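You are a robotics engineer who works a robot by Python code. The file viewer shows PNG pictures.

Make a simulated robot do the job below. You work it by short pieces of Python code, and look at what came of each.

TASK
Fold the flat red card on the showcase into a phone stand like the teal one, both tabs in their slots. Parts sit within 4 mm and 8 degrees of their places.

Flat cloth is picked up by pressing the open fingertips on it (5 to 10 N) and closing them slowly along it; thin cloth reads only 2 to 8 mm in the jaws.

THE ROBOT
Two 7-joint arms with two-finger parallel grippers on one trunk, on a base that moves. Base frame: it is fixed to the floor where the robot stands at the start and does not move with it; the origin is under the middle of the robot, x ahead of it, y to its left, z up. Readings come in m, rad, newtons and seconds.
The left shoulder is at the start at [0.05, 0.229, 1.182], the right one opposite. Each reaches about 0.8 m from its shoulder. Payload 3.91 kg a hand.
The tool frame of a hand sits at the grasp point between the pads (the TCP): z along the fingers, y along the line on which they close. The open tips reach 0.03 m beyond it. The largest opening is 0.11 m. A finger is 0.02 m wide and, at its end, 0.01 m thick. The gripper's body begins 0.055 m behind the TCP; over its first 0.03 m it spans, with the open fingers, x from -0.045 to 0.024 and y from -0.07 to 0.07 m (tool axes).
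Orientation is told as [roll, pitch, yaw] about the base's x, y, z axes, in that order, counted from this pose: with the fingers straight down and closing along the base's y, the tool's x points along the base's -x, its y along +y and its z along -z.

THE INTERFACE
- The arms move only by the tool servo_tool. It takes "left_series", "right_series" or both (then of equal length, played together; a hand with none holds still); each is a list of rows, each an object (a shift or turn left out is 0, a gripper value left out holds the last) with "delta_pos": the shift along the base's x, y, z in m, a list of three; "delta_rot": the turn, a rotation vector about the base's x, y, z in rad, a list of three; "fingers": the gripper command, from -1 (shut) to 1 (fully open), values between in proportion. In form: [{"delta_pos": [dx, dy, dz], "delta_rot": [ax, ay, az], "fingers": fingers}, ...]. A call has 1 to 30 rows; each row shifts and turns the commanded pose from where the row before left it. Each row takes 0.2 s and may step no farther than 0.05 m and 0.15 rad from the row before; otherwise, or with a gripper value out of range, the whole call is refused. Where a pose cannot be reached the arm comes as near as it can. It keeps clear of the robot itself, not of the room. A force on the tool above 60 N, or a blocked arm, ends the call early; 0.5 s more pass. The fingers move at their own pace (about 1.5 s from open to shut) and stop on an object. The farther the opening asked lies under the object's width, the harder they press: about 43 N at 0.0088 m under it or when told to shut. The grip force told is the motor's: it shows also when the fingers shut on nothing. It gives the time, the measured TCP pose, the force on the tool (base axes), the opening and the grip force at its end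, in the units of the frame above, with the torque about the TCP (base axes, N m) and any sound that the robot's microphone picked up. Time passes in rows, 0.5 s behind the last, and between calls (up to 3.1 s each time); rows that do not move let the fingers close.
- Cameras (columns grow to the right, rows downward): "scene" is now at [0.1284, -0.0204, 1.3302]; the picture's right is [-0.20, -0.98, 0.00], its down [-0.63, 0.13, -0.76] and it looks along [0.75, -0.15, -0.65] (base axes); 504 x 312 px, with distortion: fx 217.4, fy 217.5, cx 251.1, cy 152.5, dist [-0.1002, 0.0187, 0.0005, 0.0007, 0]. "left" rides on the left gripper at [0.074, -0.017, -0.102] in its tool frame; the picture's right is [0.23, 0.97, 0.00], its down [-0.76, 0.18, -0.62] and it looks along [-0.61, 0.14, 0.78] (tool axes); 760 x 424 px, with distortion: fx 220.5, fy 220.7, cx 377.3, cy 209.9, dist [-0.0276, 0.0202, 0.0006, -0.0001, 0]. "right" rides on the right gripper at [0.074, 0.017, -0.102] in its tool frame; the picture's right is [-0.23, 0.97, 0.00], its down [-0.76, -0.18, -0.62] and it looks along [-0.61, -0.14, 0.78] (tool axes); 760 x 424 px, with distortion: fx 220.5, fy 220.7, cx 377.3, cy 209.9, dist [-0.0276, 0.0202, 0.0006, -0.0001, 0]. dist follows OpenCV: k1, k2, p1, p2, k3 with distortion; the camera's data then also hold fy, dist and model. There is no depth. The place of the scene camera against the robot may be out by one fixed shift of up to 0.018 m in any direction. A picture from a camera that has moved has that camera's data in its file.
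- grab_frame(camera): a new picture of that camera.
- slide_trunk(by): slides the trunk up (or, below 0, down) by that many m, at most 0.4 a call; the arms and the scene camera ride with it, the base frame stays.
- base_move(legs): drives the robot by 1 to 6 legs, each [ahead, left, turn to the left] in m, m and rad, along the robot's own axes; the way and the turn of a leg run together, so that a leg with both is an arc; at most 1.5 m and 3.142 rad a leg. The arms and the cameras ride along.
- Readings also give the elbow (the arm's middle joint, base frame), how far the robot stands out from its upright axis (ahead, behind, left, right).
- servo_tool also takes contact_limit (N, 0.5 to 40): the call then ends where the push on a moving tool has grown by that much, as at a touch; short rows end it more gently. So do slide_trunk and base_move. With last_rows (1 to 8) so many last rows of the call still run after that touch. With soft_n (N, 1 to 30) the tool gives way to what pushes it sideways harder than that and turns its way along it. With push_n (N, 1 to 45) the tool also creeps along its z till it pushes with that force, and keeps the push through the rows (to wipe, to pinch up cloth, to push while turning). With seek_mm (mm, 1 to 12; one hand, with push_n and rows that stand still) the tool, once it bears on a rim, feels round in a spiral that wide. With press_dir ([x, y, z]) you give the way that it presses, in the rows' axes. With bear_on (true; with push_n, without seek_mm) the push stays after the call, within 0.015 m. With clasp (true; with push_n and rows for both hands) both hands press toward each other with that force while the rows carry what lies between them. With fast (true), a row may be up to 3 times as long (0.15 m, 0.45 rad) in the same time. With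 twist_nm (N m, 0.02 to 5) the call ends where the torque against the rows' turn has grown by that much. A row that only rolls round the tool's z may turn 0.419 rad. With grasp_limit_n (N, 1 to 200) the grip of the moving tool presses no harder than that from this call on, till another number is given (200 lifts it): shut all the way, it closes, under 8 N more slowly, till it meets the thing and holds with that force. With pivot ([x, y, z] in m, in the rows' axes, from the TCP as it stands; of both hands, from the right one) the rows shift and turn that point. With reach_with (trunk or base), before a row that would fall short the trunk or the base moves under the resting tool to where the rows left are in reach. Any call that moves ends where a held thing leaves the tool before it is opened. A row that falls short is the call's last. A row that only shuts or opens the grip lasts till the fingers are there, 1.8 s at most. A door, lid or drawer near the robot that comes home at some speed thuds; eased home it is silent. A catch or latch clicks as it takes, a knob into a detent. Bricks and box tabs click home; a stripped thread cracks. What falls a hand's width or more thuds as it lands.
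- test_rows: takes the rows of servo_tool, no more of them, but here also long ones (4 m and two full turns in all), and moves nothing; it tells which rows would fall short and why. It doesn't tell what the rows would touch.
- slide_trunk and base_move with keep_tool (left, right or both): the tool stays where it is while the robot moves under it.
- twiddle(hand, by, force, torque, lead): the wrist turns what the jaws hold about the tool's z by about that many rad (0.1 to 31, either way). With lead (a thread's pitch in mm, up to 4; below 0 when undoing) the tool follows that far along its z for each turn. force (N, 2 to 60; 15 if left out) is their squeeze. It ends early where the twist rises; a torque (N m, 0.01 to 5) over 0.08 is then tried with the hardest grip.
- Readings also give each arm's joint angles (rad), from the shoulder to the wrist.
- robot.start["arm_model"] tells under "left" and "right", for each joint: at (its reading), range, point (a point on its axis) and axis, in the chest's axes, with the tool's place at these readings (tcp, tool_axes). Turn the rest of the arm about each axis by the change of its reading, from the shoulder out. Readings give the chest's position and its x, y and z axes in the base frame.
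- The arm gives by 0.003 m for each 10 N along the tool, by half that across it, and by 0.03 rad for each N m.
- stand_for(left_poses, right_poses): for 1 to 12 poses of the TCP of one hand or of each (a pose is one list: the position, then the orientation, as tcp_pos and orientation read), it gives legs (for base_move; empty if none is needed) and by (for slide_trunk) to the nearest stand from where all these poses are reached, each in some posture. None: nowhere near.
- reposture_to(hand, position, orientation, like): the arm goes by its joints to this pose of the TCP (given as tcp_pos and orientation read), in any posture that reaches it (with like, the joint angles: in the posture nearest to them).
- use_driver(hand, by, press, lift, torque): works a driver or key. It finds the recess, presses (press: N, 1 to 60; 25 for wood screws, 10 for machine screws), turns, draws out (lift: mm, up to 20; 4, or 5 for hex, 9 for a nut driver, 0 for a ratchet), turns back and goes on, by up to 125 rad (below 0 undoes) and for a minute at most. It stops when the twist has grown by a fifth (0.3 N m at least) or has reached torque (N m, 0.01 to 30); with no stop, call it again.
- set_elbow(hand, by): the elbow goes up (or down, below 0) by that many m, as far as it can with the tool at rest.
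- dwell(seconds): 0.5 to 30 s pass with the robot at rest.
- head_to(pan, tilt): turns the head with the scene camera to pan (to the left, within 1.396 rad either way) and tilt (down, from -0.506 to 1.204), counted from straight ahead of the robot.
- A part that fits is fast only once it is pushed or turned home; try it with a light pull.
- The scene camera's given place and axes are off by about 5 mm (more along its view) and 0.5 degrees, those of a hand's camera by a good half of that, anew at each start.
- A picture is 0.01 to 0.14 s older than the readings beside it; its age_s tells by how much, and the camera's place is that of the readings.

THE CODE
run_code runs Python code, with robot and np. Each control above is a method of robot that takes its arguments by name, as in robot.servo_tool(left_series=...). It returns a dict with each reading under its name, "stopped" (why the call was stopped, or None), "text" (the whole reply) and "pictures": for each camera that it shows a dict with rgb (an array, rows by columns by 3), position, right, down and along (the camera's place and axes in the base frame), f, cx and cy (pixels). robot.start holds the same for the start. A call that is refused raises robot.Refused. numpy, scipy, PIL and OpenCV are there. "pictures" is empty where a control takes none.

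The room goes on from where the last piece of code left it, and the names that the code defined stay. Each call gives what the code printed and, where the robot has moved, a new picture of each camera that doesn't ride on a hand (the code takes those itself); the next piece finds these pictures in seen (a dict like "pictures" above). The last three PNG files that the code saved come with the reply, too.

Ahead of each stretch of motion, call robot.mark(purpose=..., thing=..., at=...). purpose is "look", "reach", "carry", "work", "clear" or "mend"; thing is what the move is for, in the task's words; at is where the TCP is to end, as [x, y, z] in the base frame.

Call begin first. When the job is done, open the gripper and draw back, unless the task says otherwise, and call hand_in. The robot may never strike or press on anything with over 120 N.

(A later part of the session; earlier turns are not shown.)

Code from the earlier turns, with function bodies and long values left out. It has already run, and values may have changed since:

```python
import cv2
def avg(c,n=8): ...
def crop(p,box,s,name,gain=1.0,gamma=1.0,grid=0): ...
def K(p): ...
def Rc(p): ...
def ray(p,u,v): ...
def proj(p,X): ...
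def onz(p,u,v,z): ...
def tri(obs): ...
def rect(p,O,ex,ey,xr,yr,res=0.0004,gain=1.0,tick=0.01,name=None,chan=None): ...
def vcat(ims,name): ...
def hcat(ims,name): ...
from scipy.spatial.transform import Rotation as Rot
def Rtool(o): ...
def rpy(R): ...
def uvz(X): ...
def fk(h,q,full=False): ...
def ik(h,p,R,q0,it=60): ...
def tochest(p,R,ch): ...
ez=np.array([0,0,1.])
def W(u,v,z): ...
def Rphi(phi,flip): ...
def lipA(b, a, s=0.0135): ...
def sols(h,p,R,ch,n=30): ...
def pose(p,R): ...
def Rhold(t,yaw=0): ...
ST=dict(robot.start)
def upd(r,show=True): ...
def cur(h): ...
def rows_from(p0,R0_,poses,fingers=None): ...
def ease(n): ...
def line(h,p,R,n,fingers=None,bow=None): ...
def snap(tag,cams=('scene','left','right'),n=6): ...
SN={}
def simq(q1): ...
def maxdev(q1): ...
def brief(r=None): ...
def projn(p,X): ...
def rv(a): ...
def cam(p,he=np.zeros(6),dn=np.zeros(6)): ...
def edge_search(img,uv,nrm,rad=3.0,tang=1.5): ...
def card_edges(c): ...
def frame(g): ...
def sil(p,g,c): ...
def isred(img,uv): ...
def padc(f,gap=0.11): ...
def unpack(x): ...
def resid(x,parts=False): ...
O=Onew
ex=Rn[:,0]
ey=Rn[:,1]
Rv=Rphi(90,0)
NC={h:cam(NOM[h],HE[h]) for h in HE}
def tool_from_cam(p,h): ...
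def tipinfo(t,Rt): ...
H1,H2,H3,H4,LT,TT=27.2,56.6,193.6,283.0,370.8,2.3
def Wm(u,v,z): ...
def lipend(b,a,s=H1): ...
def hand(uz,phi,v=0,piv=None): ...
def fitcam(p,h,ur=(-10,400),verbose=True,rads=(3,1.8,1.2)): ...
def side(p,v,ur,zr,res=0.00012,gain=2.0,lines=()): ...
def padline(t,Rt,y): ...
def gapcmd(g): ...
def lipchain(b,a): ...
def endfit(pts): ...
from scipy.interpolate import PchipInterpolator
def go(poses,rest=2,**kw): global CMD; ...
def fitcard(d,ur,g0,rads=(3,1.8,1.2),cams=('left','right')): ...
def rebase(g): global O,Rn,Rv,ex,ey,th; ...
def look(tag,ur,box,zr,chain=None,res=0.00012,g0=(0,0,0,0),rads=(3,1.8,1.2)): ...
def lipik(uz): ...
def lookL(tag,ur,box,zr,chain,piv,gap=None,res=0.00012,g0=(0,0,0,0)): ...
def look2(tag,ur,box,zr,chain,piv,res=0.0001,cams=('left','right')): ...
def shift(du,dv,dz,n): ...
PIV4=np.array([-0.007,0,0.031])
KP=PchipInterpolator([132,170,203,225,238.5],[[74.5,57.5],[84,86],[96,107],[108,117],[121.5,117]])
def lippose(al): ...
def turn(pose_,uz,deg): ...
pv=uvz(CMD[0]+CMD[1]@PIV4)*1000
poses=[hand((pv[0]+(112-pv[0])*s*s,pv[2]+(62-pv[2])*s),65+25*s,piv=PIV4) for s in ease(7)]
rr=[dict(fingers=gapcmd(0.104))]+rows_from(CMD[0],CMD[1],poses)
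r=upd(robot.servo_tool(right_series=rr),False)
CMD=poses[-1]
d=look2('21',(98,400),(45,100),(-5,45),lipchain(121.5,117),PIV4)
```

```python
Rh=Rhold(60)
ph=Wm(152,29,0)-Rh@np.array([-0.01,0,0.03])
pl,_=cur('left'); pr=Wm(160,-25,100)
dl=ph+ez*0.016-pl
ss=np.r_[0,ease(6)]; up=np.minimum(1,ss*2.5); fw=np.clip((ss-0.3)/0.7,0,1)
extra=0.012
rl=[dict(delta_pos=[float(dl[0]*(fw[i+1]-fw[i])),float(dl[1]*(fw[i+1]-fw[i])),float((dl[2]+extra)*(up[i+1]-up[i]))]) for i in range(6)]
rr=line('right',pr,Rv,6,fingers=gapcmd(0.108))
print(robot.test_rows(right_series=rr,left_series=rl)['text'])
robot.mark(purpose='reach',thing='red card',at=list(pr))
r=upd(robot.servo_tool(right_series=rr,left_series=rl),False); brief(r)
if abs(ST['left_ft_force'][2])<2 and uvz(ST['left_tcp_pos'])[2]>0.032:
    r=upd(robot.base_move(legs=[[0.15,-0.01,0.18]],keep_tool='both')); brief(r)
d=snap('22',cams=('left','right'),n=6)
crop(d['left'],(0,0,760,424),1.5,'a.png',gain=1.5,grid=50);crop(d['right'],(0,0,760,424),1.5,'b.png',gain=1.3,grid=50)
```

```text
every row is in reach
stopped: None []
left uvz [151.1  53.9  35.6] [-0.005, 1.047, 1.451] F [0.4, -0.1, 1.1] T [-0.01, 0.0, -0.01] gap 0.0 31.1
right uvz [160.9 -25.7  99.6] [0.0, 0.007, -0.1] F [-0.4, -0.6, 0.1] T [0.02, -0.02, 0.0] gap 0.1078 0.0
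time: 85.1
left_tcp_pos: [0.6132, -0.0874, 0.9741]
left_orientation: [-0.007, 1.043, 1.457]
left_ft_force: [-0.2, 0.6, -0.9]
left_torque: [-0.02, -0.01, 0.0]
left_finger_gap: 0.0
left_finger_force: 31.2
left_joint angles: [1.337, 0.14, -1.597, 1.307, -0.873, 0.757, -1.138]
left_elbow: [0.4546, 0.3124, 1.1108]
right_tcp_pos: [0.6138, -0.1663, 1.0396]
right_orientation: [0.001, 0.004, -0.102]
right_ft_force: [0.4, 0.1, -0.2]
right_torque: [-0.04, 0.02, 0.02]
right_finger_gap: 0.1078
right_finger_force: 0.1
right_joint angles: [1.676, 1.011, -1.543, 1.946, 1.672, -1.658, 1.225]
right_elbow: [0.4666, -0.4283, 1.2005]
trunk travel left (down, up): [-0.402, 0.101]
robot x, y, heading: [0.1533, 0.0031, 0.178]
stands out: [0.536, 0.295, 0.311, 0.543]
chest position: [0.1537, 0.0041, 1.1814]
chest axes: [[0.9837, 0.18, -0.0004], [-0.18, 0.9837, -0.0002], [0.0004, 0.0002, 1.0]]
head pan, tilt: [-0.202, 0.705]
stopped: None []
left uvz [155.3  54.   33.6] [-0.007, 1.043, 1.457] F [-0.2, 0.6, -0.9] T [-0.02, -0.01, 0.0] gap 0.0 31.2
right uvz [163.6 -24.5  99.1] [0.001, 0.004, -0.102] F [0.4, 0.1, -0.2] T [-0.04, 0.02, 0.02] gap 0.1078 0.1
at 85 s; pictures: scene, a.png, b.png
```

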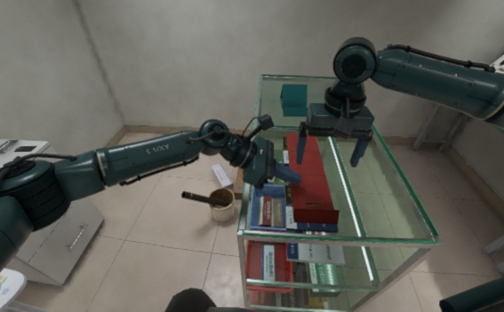

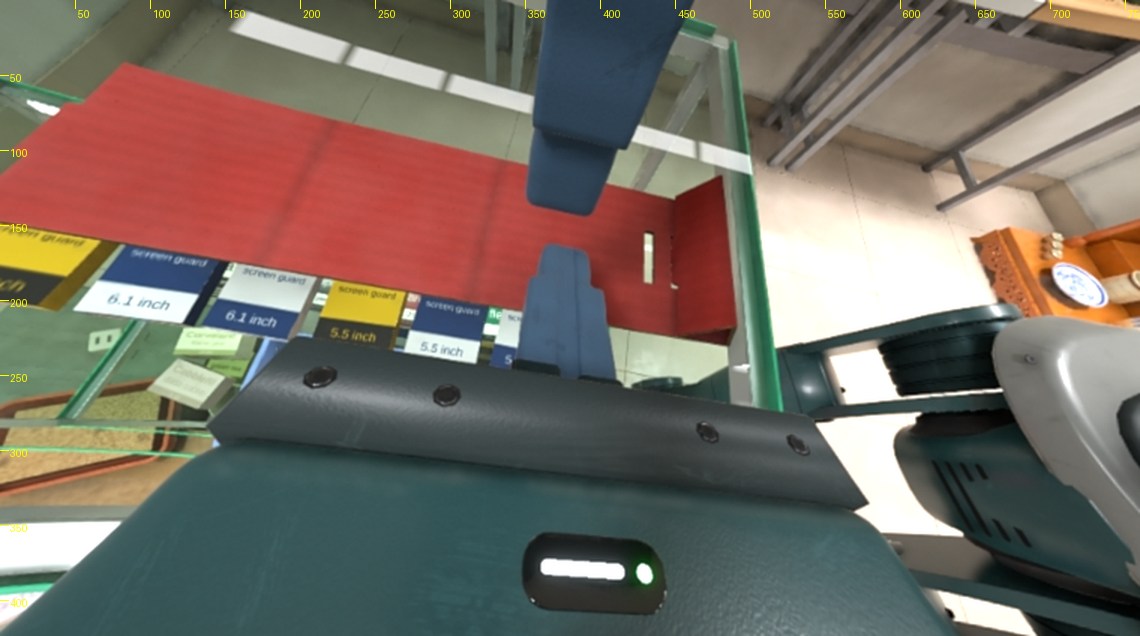

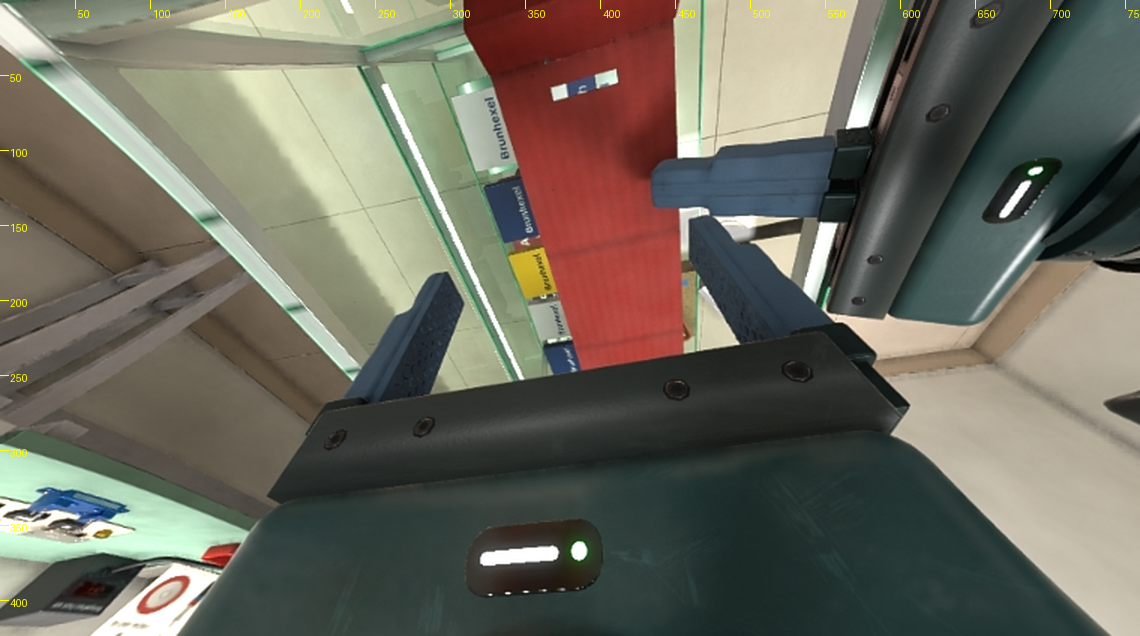

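```python
g,(cl,cr)=fitcard(d,(98,400),(0,0,0,0),rads=(5,3,1.8,1.2)); rebase(g)
vcat([rect(c_,O,ex,ey,(0.04,0.39),(-0.055,0.055),res=0.00025,gain=1.5)[0] for c_ in (cl,cr)],'a.png'); brief()
LC,LD=H4-H3,LT-H4
def farend(b,a,s=None):
    s=LD if s is None else s; b_,al=np.radians(b),np.radians(a+b)
    return np.array([H3+LC*np.cos(b_)+s*np.cos(al),-TT/2+LC*np.sin(b_)+s*np.sin(al)])
def farchain(b,a): return [(90,-TT/2),(H3,-TT/2),tuple(farend(b,a,0)),tuple(farend(b,a))]
PIV5=np.array([0,0,0.0288]); S5=75.
PIV6=np.array([0,0,0.0274])
path=[hand(farend(0,0,S5)+[0,12],90,piv=PIV5)]+[hand(farend(b,a,S5),90+a+b,piv=PIV5) for b,a in [(0,0),(1,29),(2,56)]]
path+=[hand(farend(b,a),p_,piv=PIV6) for b,a,p_ in [(0,33,90),(10,70,100),(40,100,110),(80,115,110),(105,119,100),(120,120,90),(120,120,120)]]
print(robot.test_rows(right_series=rows_from(*cur('right'),path))['text'])
```

```text
card [ 0.3 -0.4  0.  -0.3] cams [ 0.9  0.9  0.1 -0.3  1.3 -0.2 -0.3  0.6  1.3  0.2 -0.6 -0.1] [np.int64(117), np.int64(91)] 0.13
left uvz [155.   54.4  33.6] [-0.007, 1.043, 1.457] F [-0.2, 0.6, -0.9] T [-0.02, -0.01, 0.0] gap 0.0 31.2
right uvz [163.3 -24.   99.1] [0.001, 0.004, -0.102] F [0.4, 0.1, -0.2] T [-0.04, 0.02, 0.02] gap 0.1078 0.1
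every row is in reach
at 85 s; pictures: scene, a.png
```

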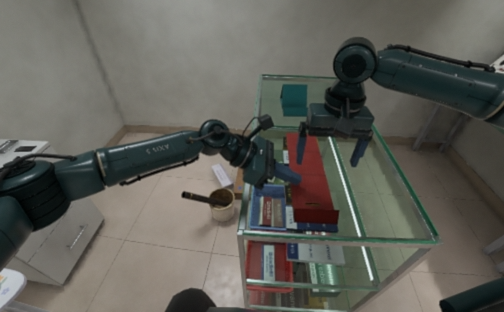

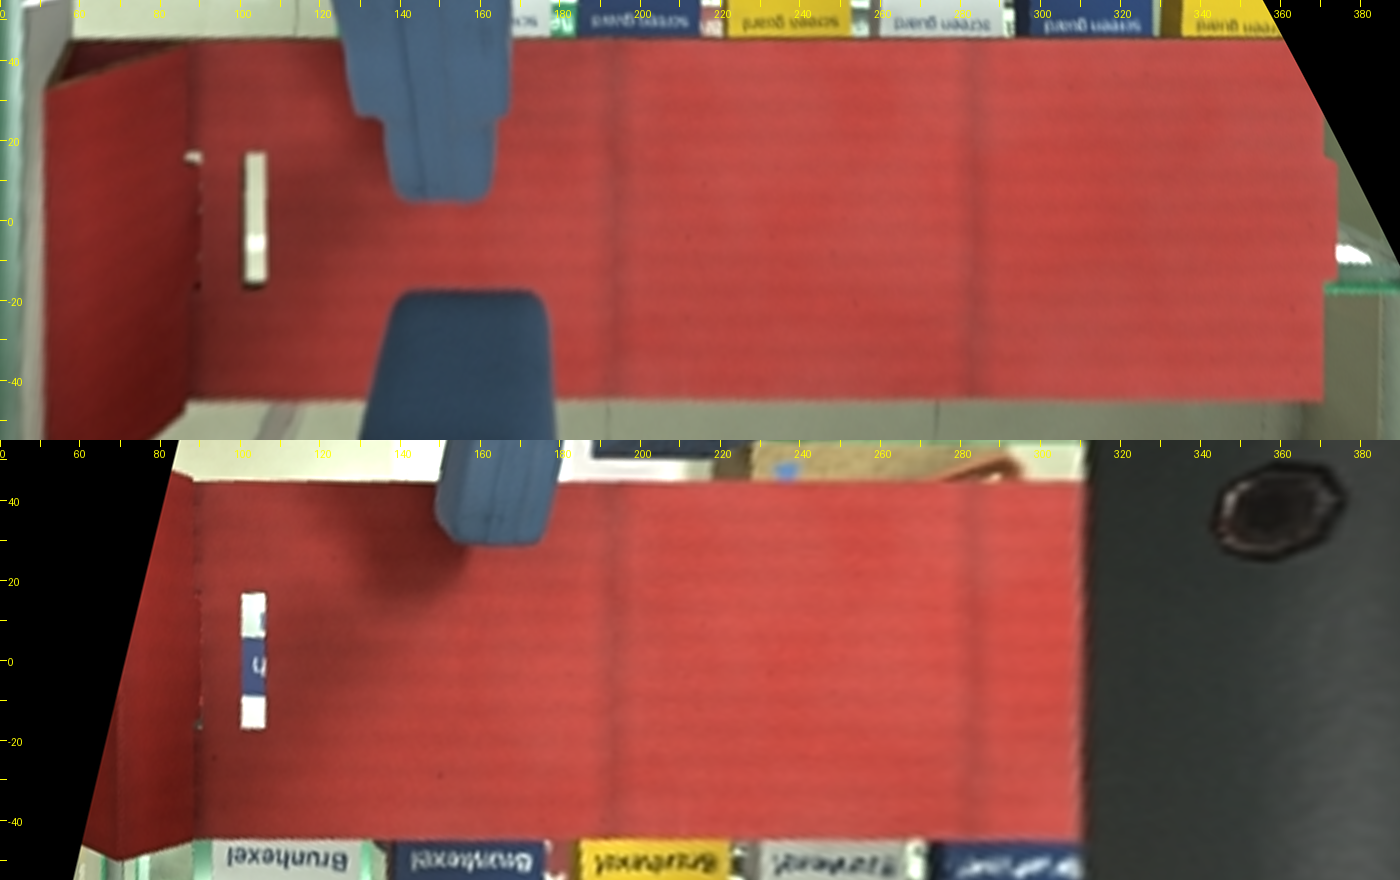

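```python
Rh=Rhold(60); ph=Wm(150,30,0)-Rh@np.array([-0.01,0,0.03])
CMD=hand(farend(0,0,S5)+[0,8],90,piv=PIV5)
rr=line('right',CMD[0],CMD[1],10,fingers=gapcmd(0.104),bow=[0,0,0.015]); rl=line('left',ph+ez*0.0015,Rh,10)
robot.mark(purpose='reach',thing='red card',at=list(CMD[0]))
r=upd(robot.servo_tool(right_series=rr,left_series=rl),False); brief(r)
robot.mark(purpose='work',thing='red card',at=list(ph))
r=upd(robot.servo_tool(left_series=[dict(delta_pos=[0,0,0])]*4,push_n=22,press_dir=[0,0,-1],bear_on=True),False); brief(r); print(ST['right_joint angles'])
d=look2('23',(98,400),(330,385),(-8,30),farchain(0,0),PIV5)
crop(d['left'],(0,0,760,424),1.5,'a.png',gain=1.5,grid=50);crop(d['right'],(220,0,560,270),4,'b.png',gain=1.3,grid=20)
```

```text
stopped: None []
left uvz [149.7  51.7  26. ] [-0.003, 1.045, 1.465] F [-0.8, 0.4, 0.1] T [0.02, 0.0, -0.01] gap 0.0 31.0
right uvz [357.7   1.7  35.2] [0.002, 0.008, -0.102] F [0.1, 1.2, 0.9] T [-0.01, 0.01, 0.01] gap 0.1035 0.2
stopped: None []
left uvz [150.4  51.   24.5] [-0.014, 1.07, 1.462] F [0.6, 0.2, 20.5] T [-0.43, 0.08, -0.01] gap 0.0 31.3
right uvz [356.5   1.6  35.8] [0.002, 0.0, -0.103] F [-1.2, 0.6, 0.5] T [0.02, 0.0, -0.01] gap 0.1035 0.1
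[1.529, 0.522, -1.553, 0.876, 1.55, -1.548, 0.639]
card [-0.7  0.3  0.   0.6] cams [ 0.7  0.4 -0.2 -3.2 -1.2  0.3 -0.2  0.3  1.3  0.4 -0.1 -0.2] [np.int64(115), np.int64(59)] 0.12
pivot vision [356.7   0.5   7.6] reading [357.2   1.1   7. ] cmd [358.7  -0.5   6.9] y axis [0.0053 1.     0.0025] phi 89.8
at 88 s; pictures: scene, c.png, a.png, b.png
```

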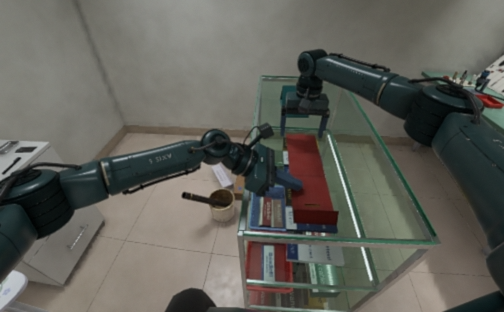

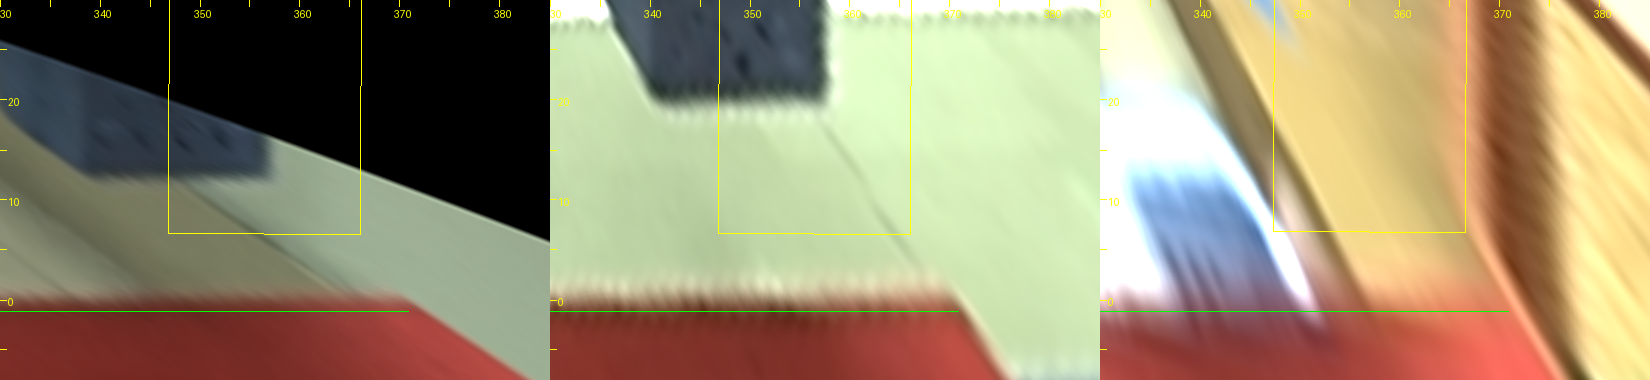

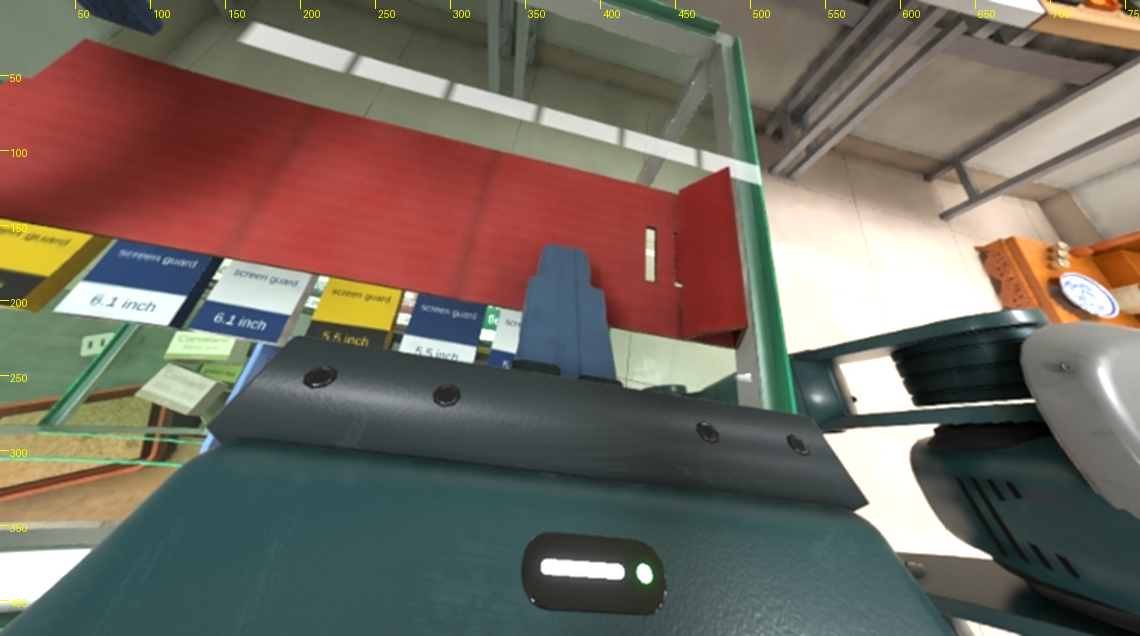

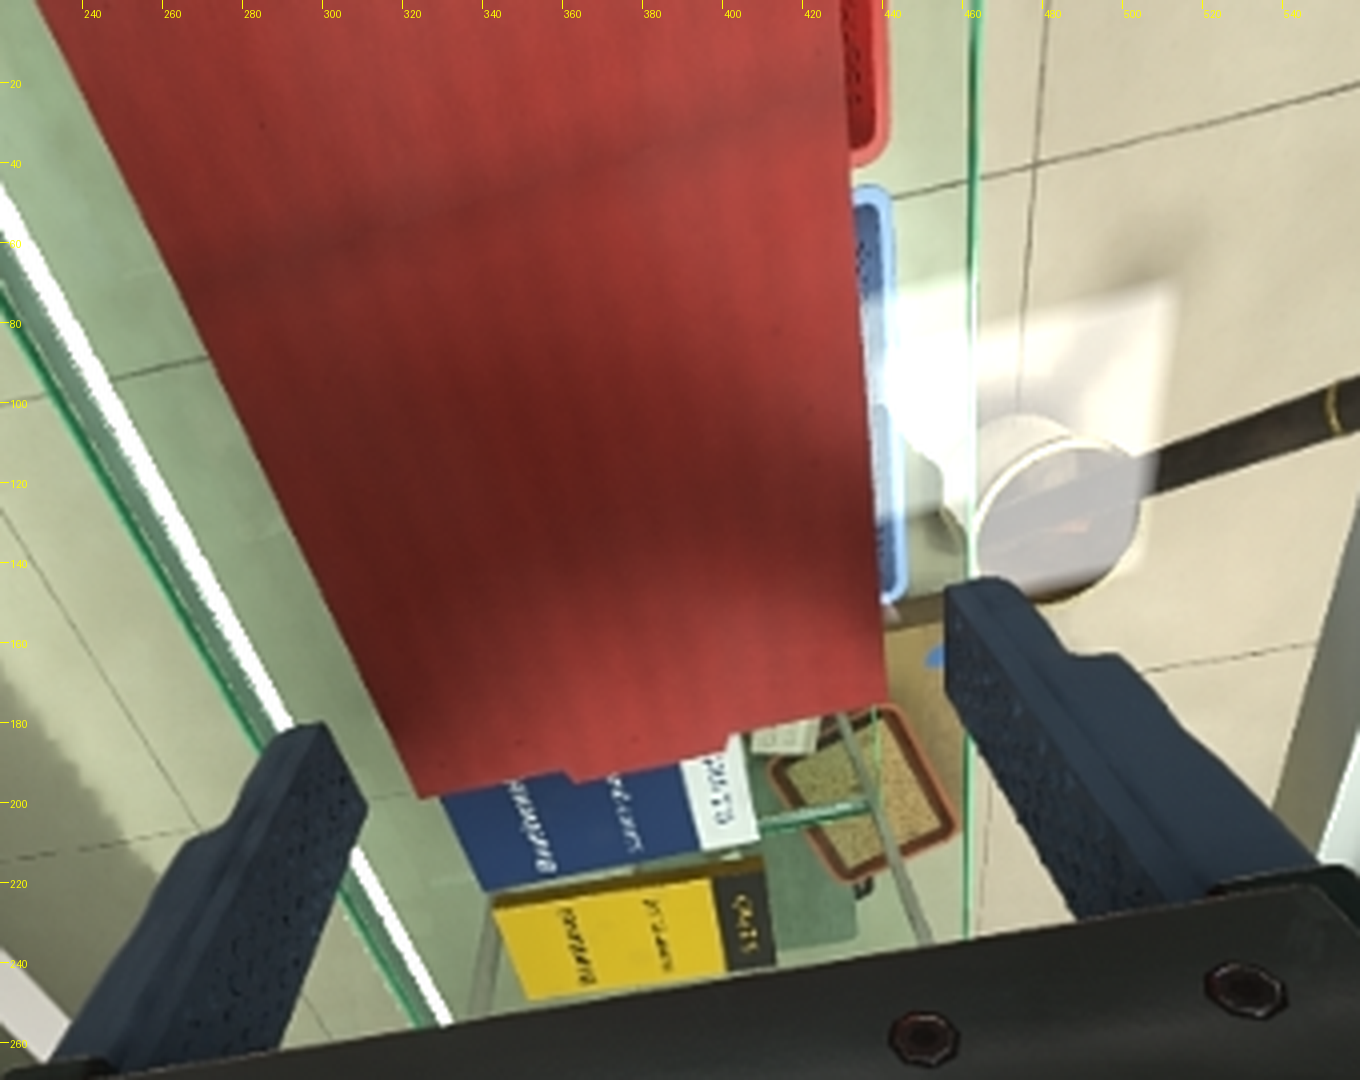

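```python
robot.mark(purpose='reach',thing='red card',at=list(hand(farend(0,0,S5),90,piv=PIV5)[0]))
rr=[dict(delta_pos=[float(x) for x in (-ez*0.0012-(ey*0.0002 if i<4 else 0))]) for i in range(12)]
r=upd(robot.servo_tool(right_series=rr,contact_limit=3),False); brief(r)
need=max(0,(4-ST['right_ft_force'][2]))*0.00055
r=upd(robot.servo_tool(right_series=[dict(delta_pos=[0,0,-need]),dict(fingers=-1),{},{}],grasp_limit_n=28),False); brief(r)
d=look2('24',(98,400),(330,385),(-8,30),farchain(0,0),PIV5)
crop(d['right'],(270,105,500,260),5,'b.png',gain=1.3,grid=20)
```

```text
stopped: stopped in row 11 (right hand): the force on the tool changed by as much as was asked; the commanded pose now lies on the row's line, as far along as the tool got []
left uvz [151.6  50.4  24.3] [-0.015, 1.075, 1.461] F [-0.6, 0.3, 21.7] T [-0.44, 0.07, 0.03] gap 0.0 31.0
right uvz [356.6  -1.3  27. ] [0.002, 0.0, -0.103] F [0.0, 0.4, -0.3] T [-0.03, -0.01, -0.01] gap 0.1035 0.1
stopped: None []
left uvz [151.1  50.5  24.3] [-0.015, 1.075, 1.461] F [0.7, -0.6, 20.5] T [-0.48, 0.07, 0.03] gap 0.0 31.0
right uvz [356.5  -1.4  26.9] [-0.002, 0.0, -0.099] F [-0.1, 1.9, 3.6] T [-0.01, 0.04, 0.01] gap 0.0885 23.6
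code19:37: RuntimeWarning: invalid value encountered in cast
  c=img[np.clip(uv[:,1].round().astype(int),0,img.shape[0]-1),np.clip(uv[:,0].round().astype(int),0,img.shape[1]-1)]
card [ 0.2 -0.3  0.  -5.8] cams [ 0.3 -0.2 -0.8 -0.2 -0.3  0.6  0.  -0.3  2.4 -0.4  0.4 -0.1] [np.int64(112), np.int64(53)] 0.12
pivot vision [357.4  -0.3  -2.2] reading [356.2   0.9  -1.9] cmd [358.4   1.8   6.9] y axis [-0.0049  1.      0.0018] phi 90.1
at 93 s; pictures: scene, c.png, b.png
```

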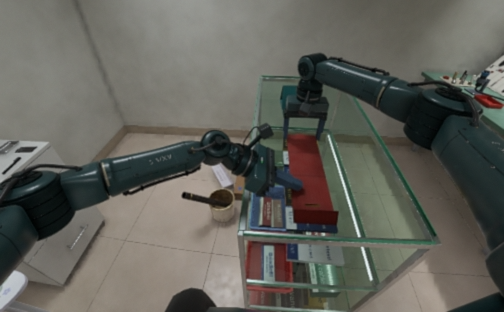

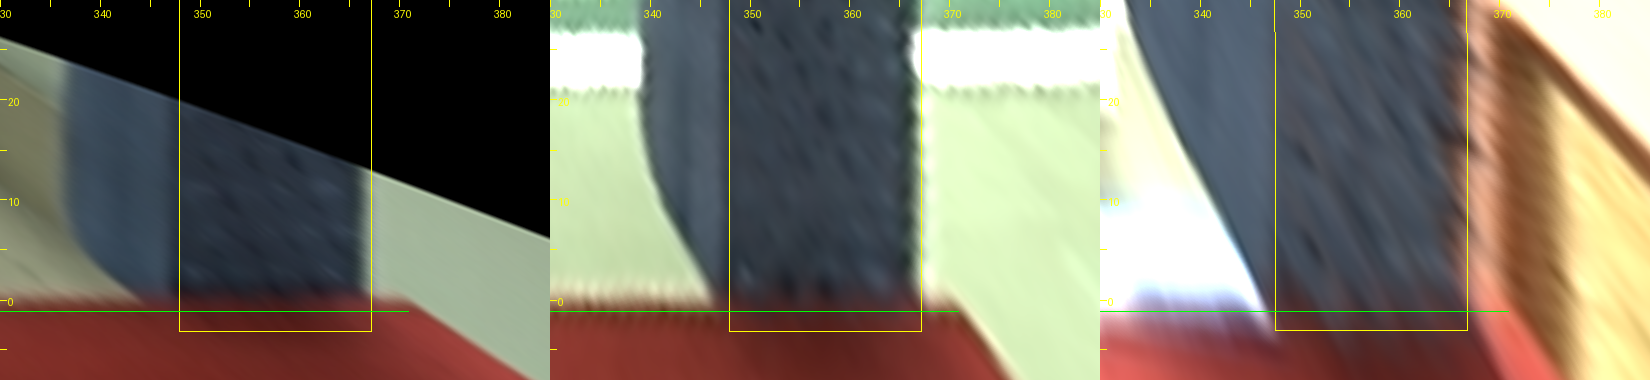

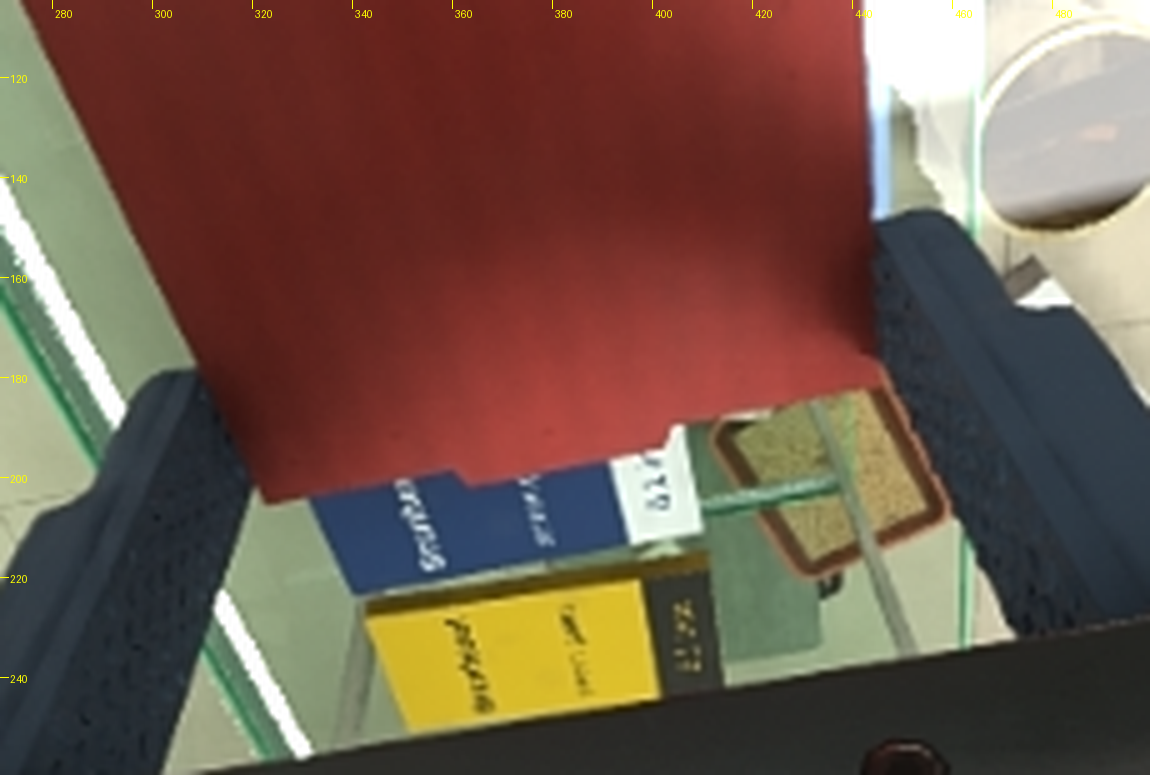

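```python
import warnings; warnings.filterwarnings('ignore')
S5=356.8-H4; PIV5=np.array([0,0,0.028])
CMD=hand((356.8,-1.15-2.1),90,v=-0.3,piv=PIV5); CMD=(CMD[0],Rot.from_rotvec(ez*0.002).as_matrix()@CMD[1])
poses=[hand(farend(3*min(1,3*s),57*s,S5),90+57*s+3*min(1,3*s),piv=PIV5) for s in ease(18)]
print('camera',uvz(poses[-1][0]+poses[-1][1]@NC['right']['position'])*1000)
robot.mark(purpose='work',thing='red card',at=list(poses[-1][0]))
r=go(poses,rest=1); print(ST['right_joint angles'])
d=look2('25',(98,190),(270,350),(-8,90),farchain(3,57),PIV5,res=0.00016,cams=('left',))
crop(d['left'],(0,0,760,424),1.5,'a.png',gain=1.5,grid=50);crop(d['right'],(270,105,500,260),5,'b.png',gain=1.3,grid=20)
```

```text
camera [169.1828  16.6908  68.106 ]
stopped: None []
left uvz [150.9  51.3  24.3] [-0.013, 1.075, 1.461] F [-1.5, 1.1, 21.9] T [-0.48, 0.07, -0.02] gap 0.0 31.5
right uvz [297.6   1.1  81.1] [-0.004, -1.054, -0.102] F [4.8, -2.1, 1.1] T [-0.1, -0.22, 0.09] gap 0.0885 23.4
[1.47, 0.958, -1.686, 2.026, 0.358, -1.321, 1.604]
card [ 0.2  0.2  0.  -2.1] cams [ 0.1 -0.2 -0.6  0.6 -0.2  0.2] [np.int64(35)] 0.12
pivot vision [321.5   0.7  67.5] reading [321.8   1.5  67.3] cmd [319.6   0.5  67.4] y axis [-0.0012  1.      0.0002] phi 150.4
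at 97 s; pictures: scene, c.png, a.png, b.png
```

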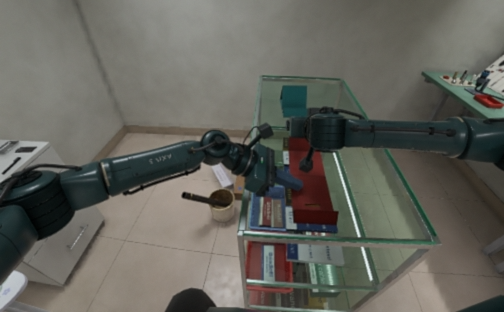

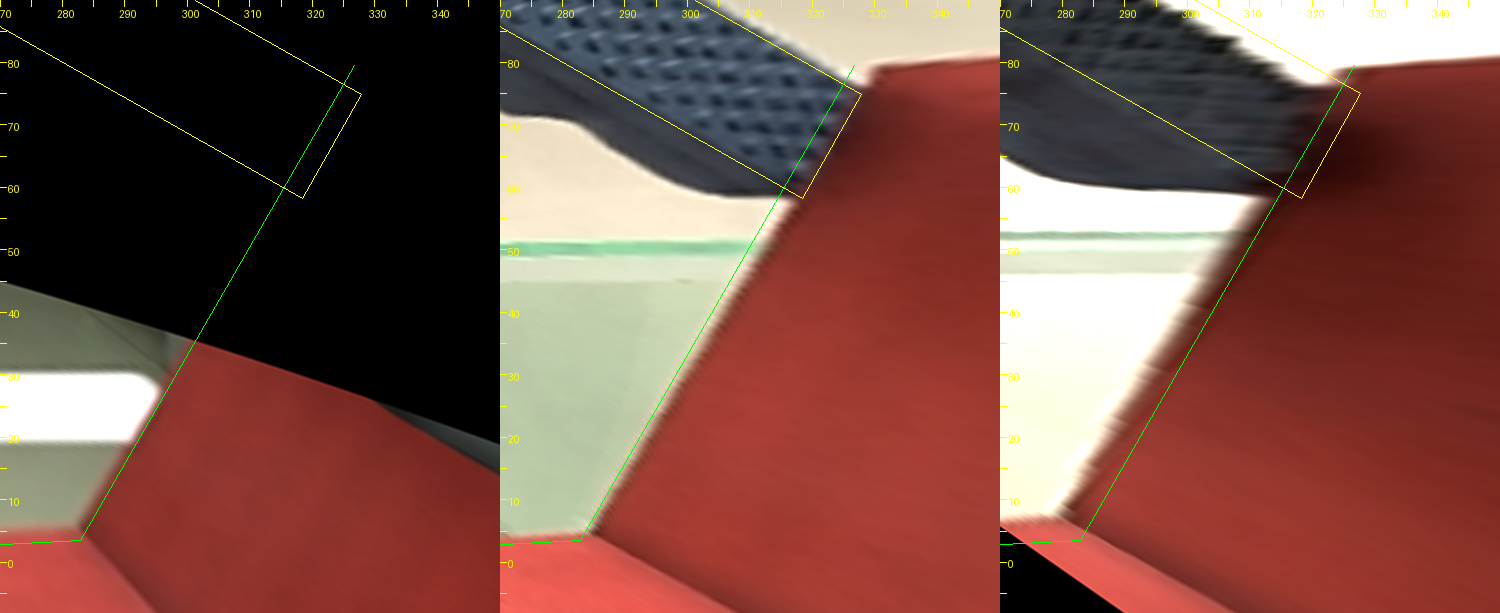

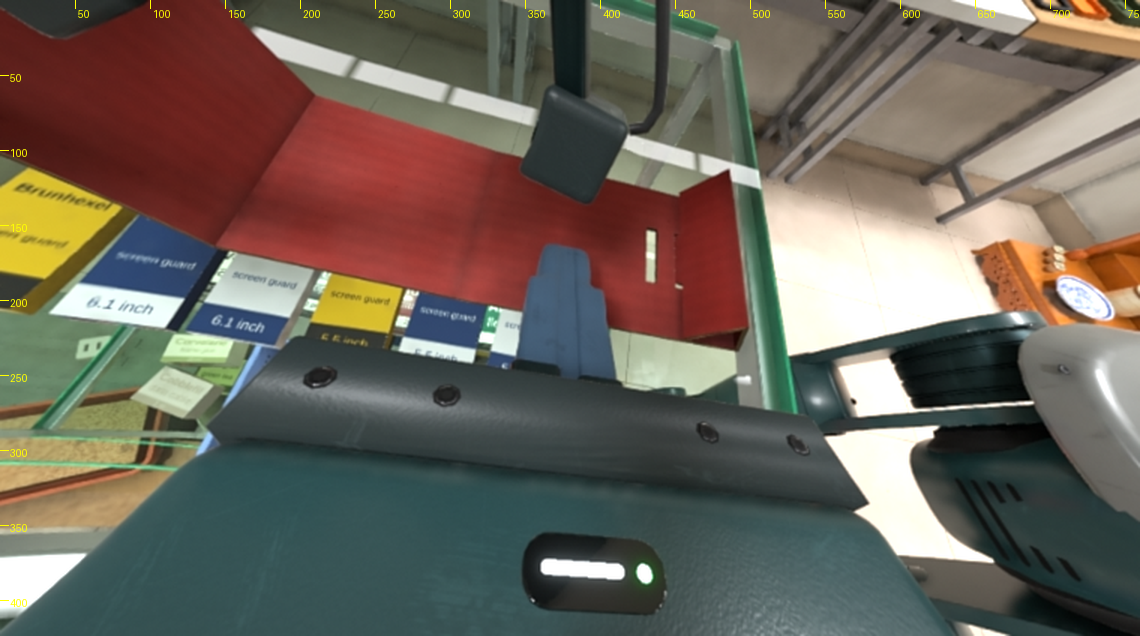

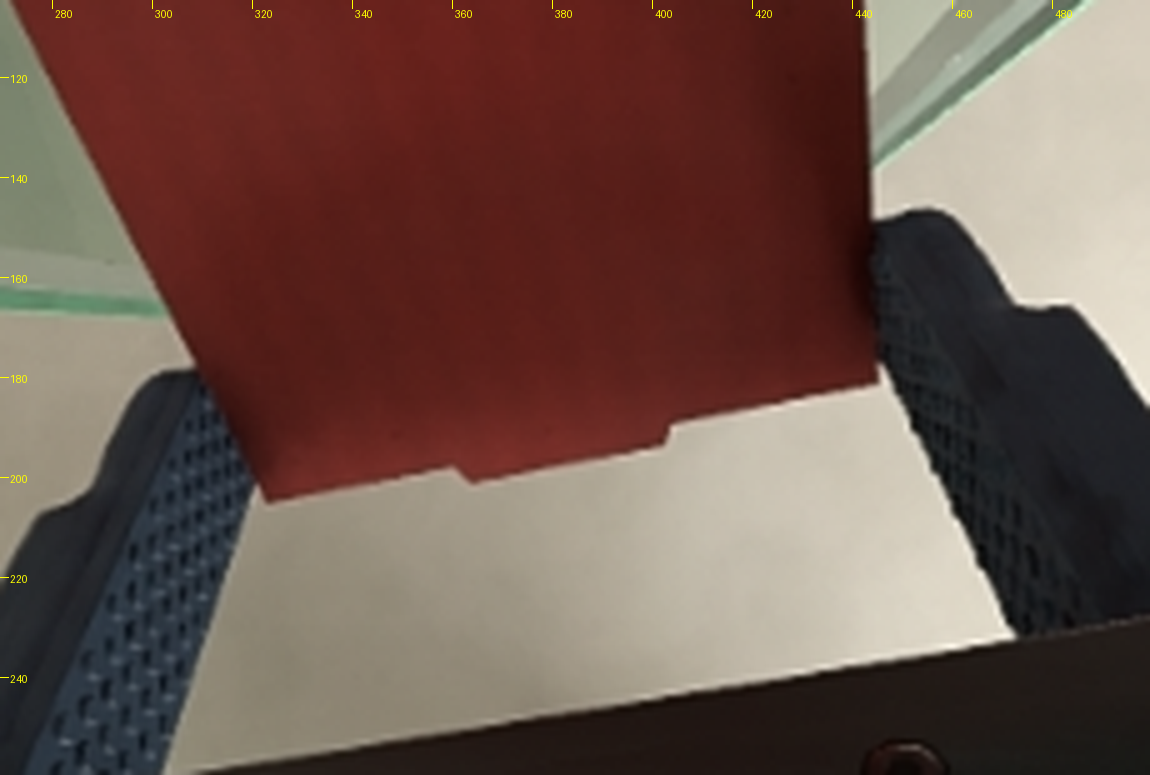

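```python
robot.mark(purpose='clear',thing='red card',at=list(cur('right')[0]))
r=upd(robot.servo_tool(right_series=[dict(fingers=gapcmd(0.104))]),False); brief(r)
d=look2('26',(98,190),(275,375),(-8,75),farchain(0,35),PIV5,res=0.00018,cams=('left',))
crop(d['right'],(230,0,500,260),4,'b.png',gain=1.3,grid=10)
```

```text
stopped: None []
left uvz [150.6  51.5  24.3] [-0.012, 1.075, 1.46] F [0.4, -0.2, 21.8] T [-0.48, 0.05, 0.02] gap 0.0 30.9
right uvz [298.    0.9  81.2] [-0.006, -1.051, -0.099] F [-0.6, 0.3, -0.2] T [0.01, -0.01, 0.01] gap 0.1037 0.1
card [-0.  -0.1  0.   0.6] cams [ 0.1 -0.2 -0.6  0.6 -0.2  0.2] [np.int64(35)] 0.11
pivot vision [322.7   0.4  68. ] reading [322.4   0.8  67.3] cmd [319.7   0.4  67.4] y axis [-0.0021  1.     -0.0025] phi 150.2
at 98 s; pictures: scene, c.png, b.png
```

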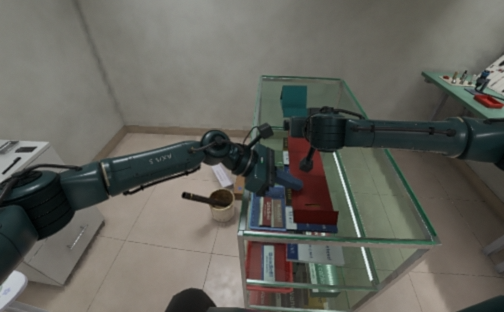

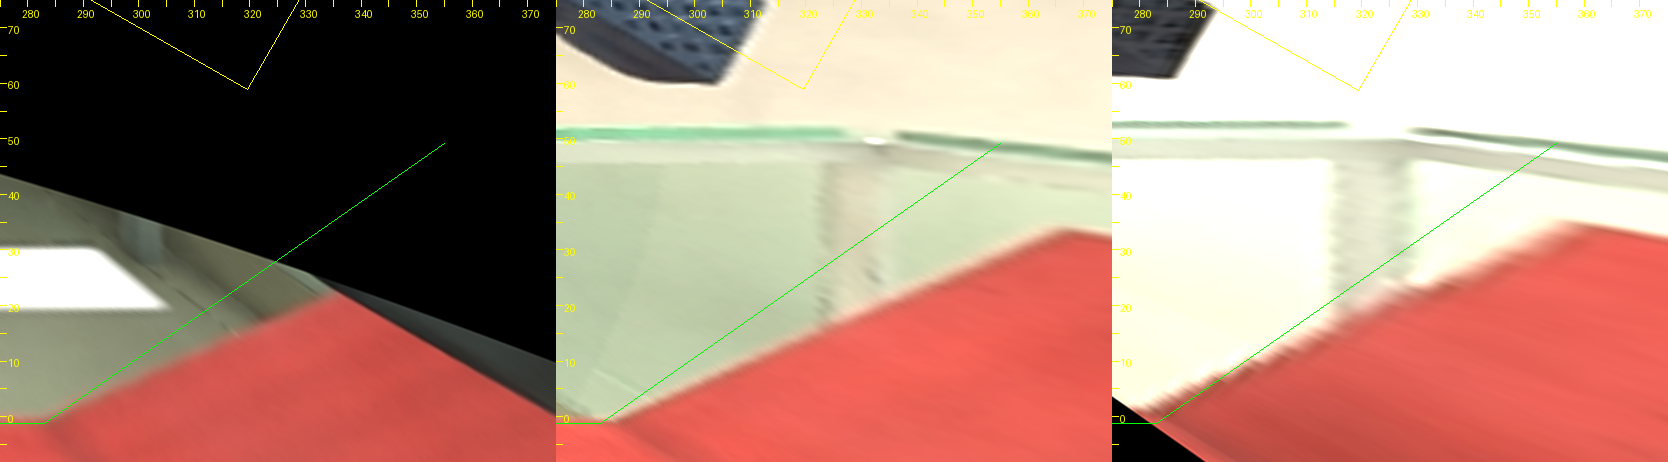

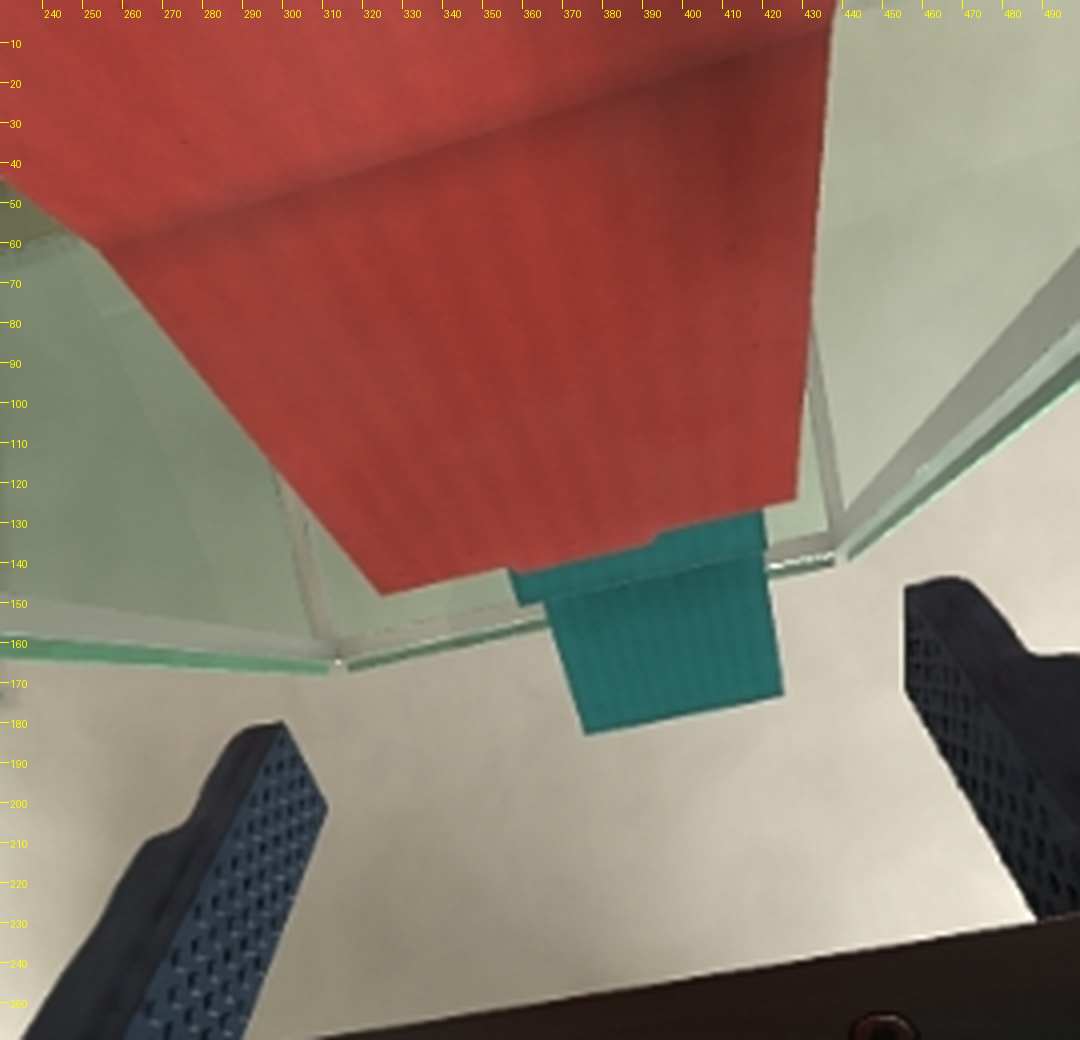

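```python
TT=2.8
PIV6=np.array([0.004,0,0.0276])
t2,R2=cur('right'); CMD=((t2+d['t'])/2,R2); pv=uvz(CMD[0]+R2@PIV6)*1000; tg=farend(0,22.7); print(pv,tg)
poses=[hand(pv[[0,2]]*(1-s)+tg*s+np.array([0,16*s*(1-s)]),150.2+(89-150.2)*s,piv=PIV6) for s in ease(11)]
robot.mark(purpose='reach',thing='red card',at=list(poses[-1][0]))
r=go(poses,rest=1); print(ST['right_joint angles'])
d=look2('27',(98,280),(335,385),(10,55),farchain(0,22.7),PIV6,cams=('left',))
crop(d['right'],(285,130,475,220),8,'b.png',gain=1.4,grid=5)
```

```text
[320.2202   0.5402  64.3514] [363.9988  32.4826]
stopped: None []
left uvz [150.8  51.7  24.3] [-0.013, 1.075, 1.462] F [-0.5, -1.3, 22.7] T [-0.45, 0.05, 0.05] gap 0.0 30.7
right uvz [367.4   1.3  59.8] [0.004, 0.02, -0.104] F [-0.4, -0.3, 0.7] T [0.01, -0.01, -0.03] gap 0.1037 0.0
[1.55, 0.471, -1.511, 0.754, 1.536, -1.609, 0.565]
card [ 0.  -0.2  0.   1.6] cams [ 0.1 -0.2 -0.7  0.7 -0.4  0.3] [np.int64(78)] 0.1
pivot vision [361.7   0.3  30.8] reading [362.8   1.1  32.3] cmd [364.   -0.3  32.5] y axis [-0.0005  1.      0.0048] phi 88.7
at 101 s; pictures: scene, c.png, b.png
```

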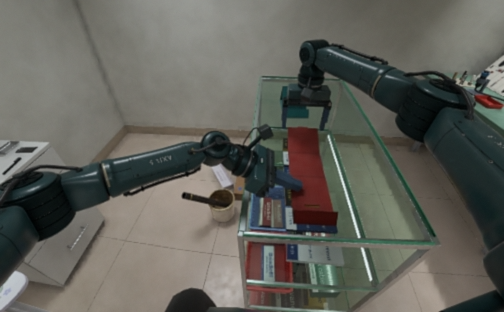

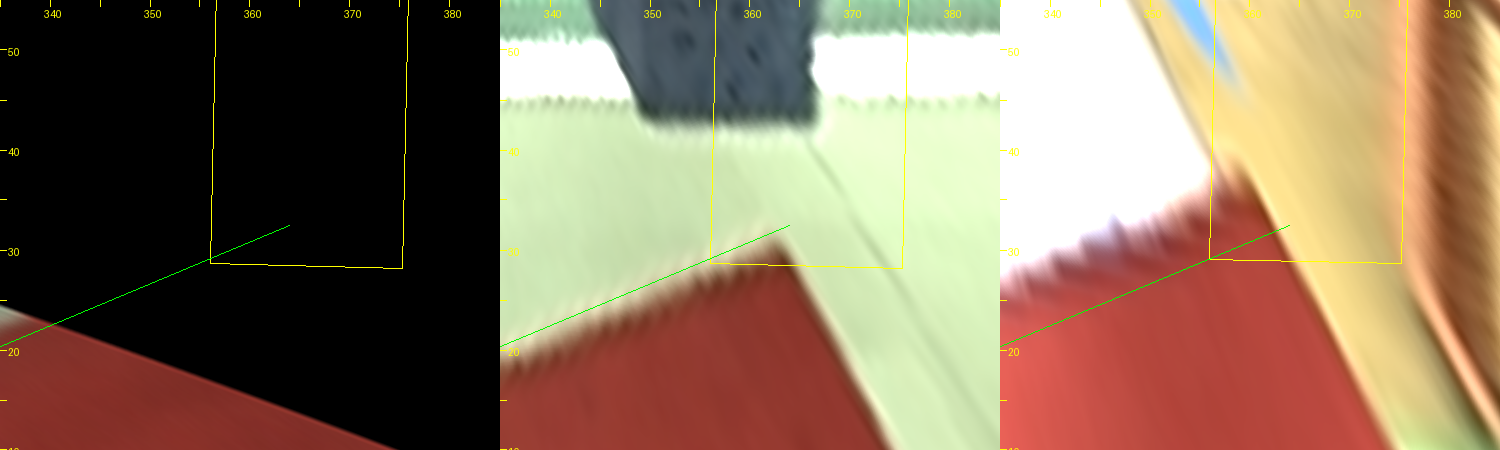

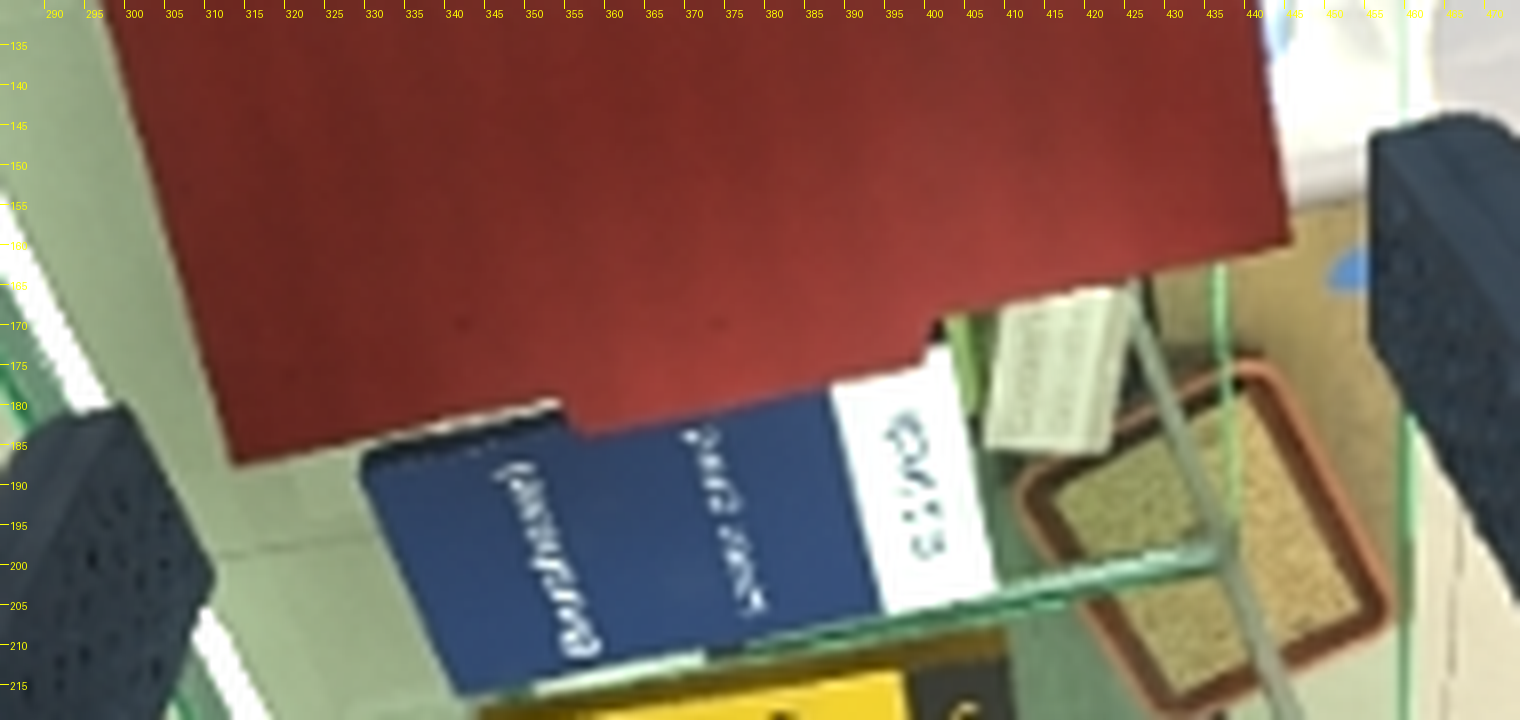

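```python
def linefit(p,a,b,n=14,rad=2):
    a=np.array(a,float);b=np.array(b,float); pts=a+np.linspace(0.12,0.9,n)[:,None]*(b-a); t=(b-a)/np.linalg.norm(b-a)
    m,gm=edge_search(p['rgb'],pts,np.tile([-t[1],t[0]],(n,1)),rad)
    vx,vy,x0,y0=cv2.fitLine(m.astype(np.float32),cv2.DIST_HUBER,0,0.01,0.01).ravel(); return np.cross([x0,y0,1],[x0+vx,y0+vy,1])
def corner(p,c,a,b):
    x=np.cross(linefit(p,c,a),linefit(p,c,b)); return x[:2]/x[2]
p=d['right']; cs=np.array([corner(p,(313.4,187.7),(305,158),(350,181)),corner(p,(446,159.7),(442,135),(405,168.3))]); print(cs,endfit(cs))
p=SN['24']['right']; cs=np.array([corner(p,(322.6,205.2),(296,152),(358,198.5)),corner(p,(445.3,181),(442.5,125),(406,189))]); print('on glass',cs,endfit(cs))
p=SN['25']['right']; cs=np.array([corner(p,(322.6,205.2),(296,152),(358,198.5)),corner(p,(445.3,181),(442.5,125),(406,189))]); print('lifted',cs,endfit(cs))
```

```text
[[313.5595 187.8549]
 [446.1475 160.2532]] [ 3.6524  0.6918 25.3677 -0.0646 -0.0202]
on glass [[322.6469 205.6585]
 [444.7245 181.7272]] [-14.0953  -0.3241  28.0091  -0.0348  -0.0133]
lifted [[322.6068 205.2469]
 [445.8218 181.1569]] [-13.1314   0.2307  27.0731  -0.0617  -0.0235]
at 101 s; pictures: none, as the robot has not moved
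```

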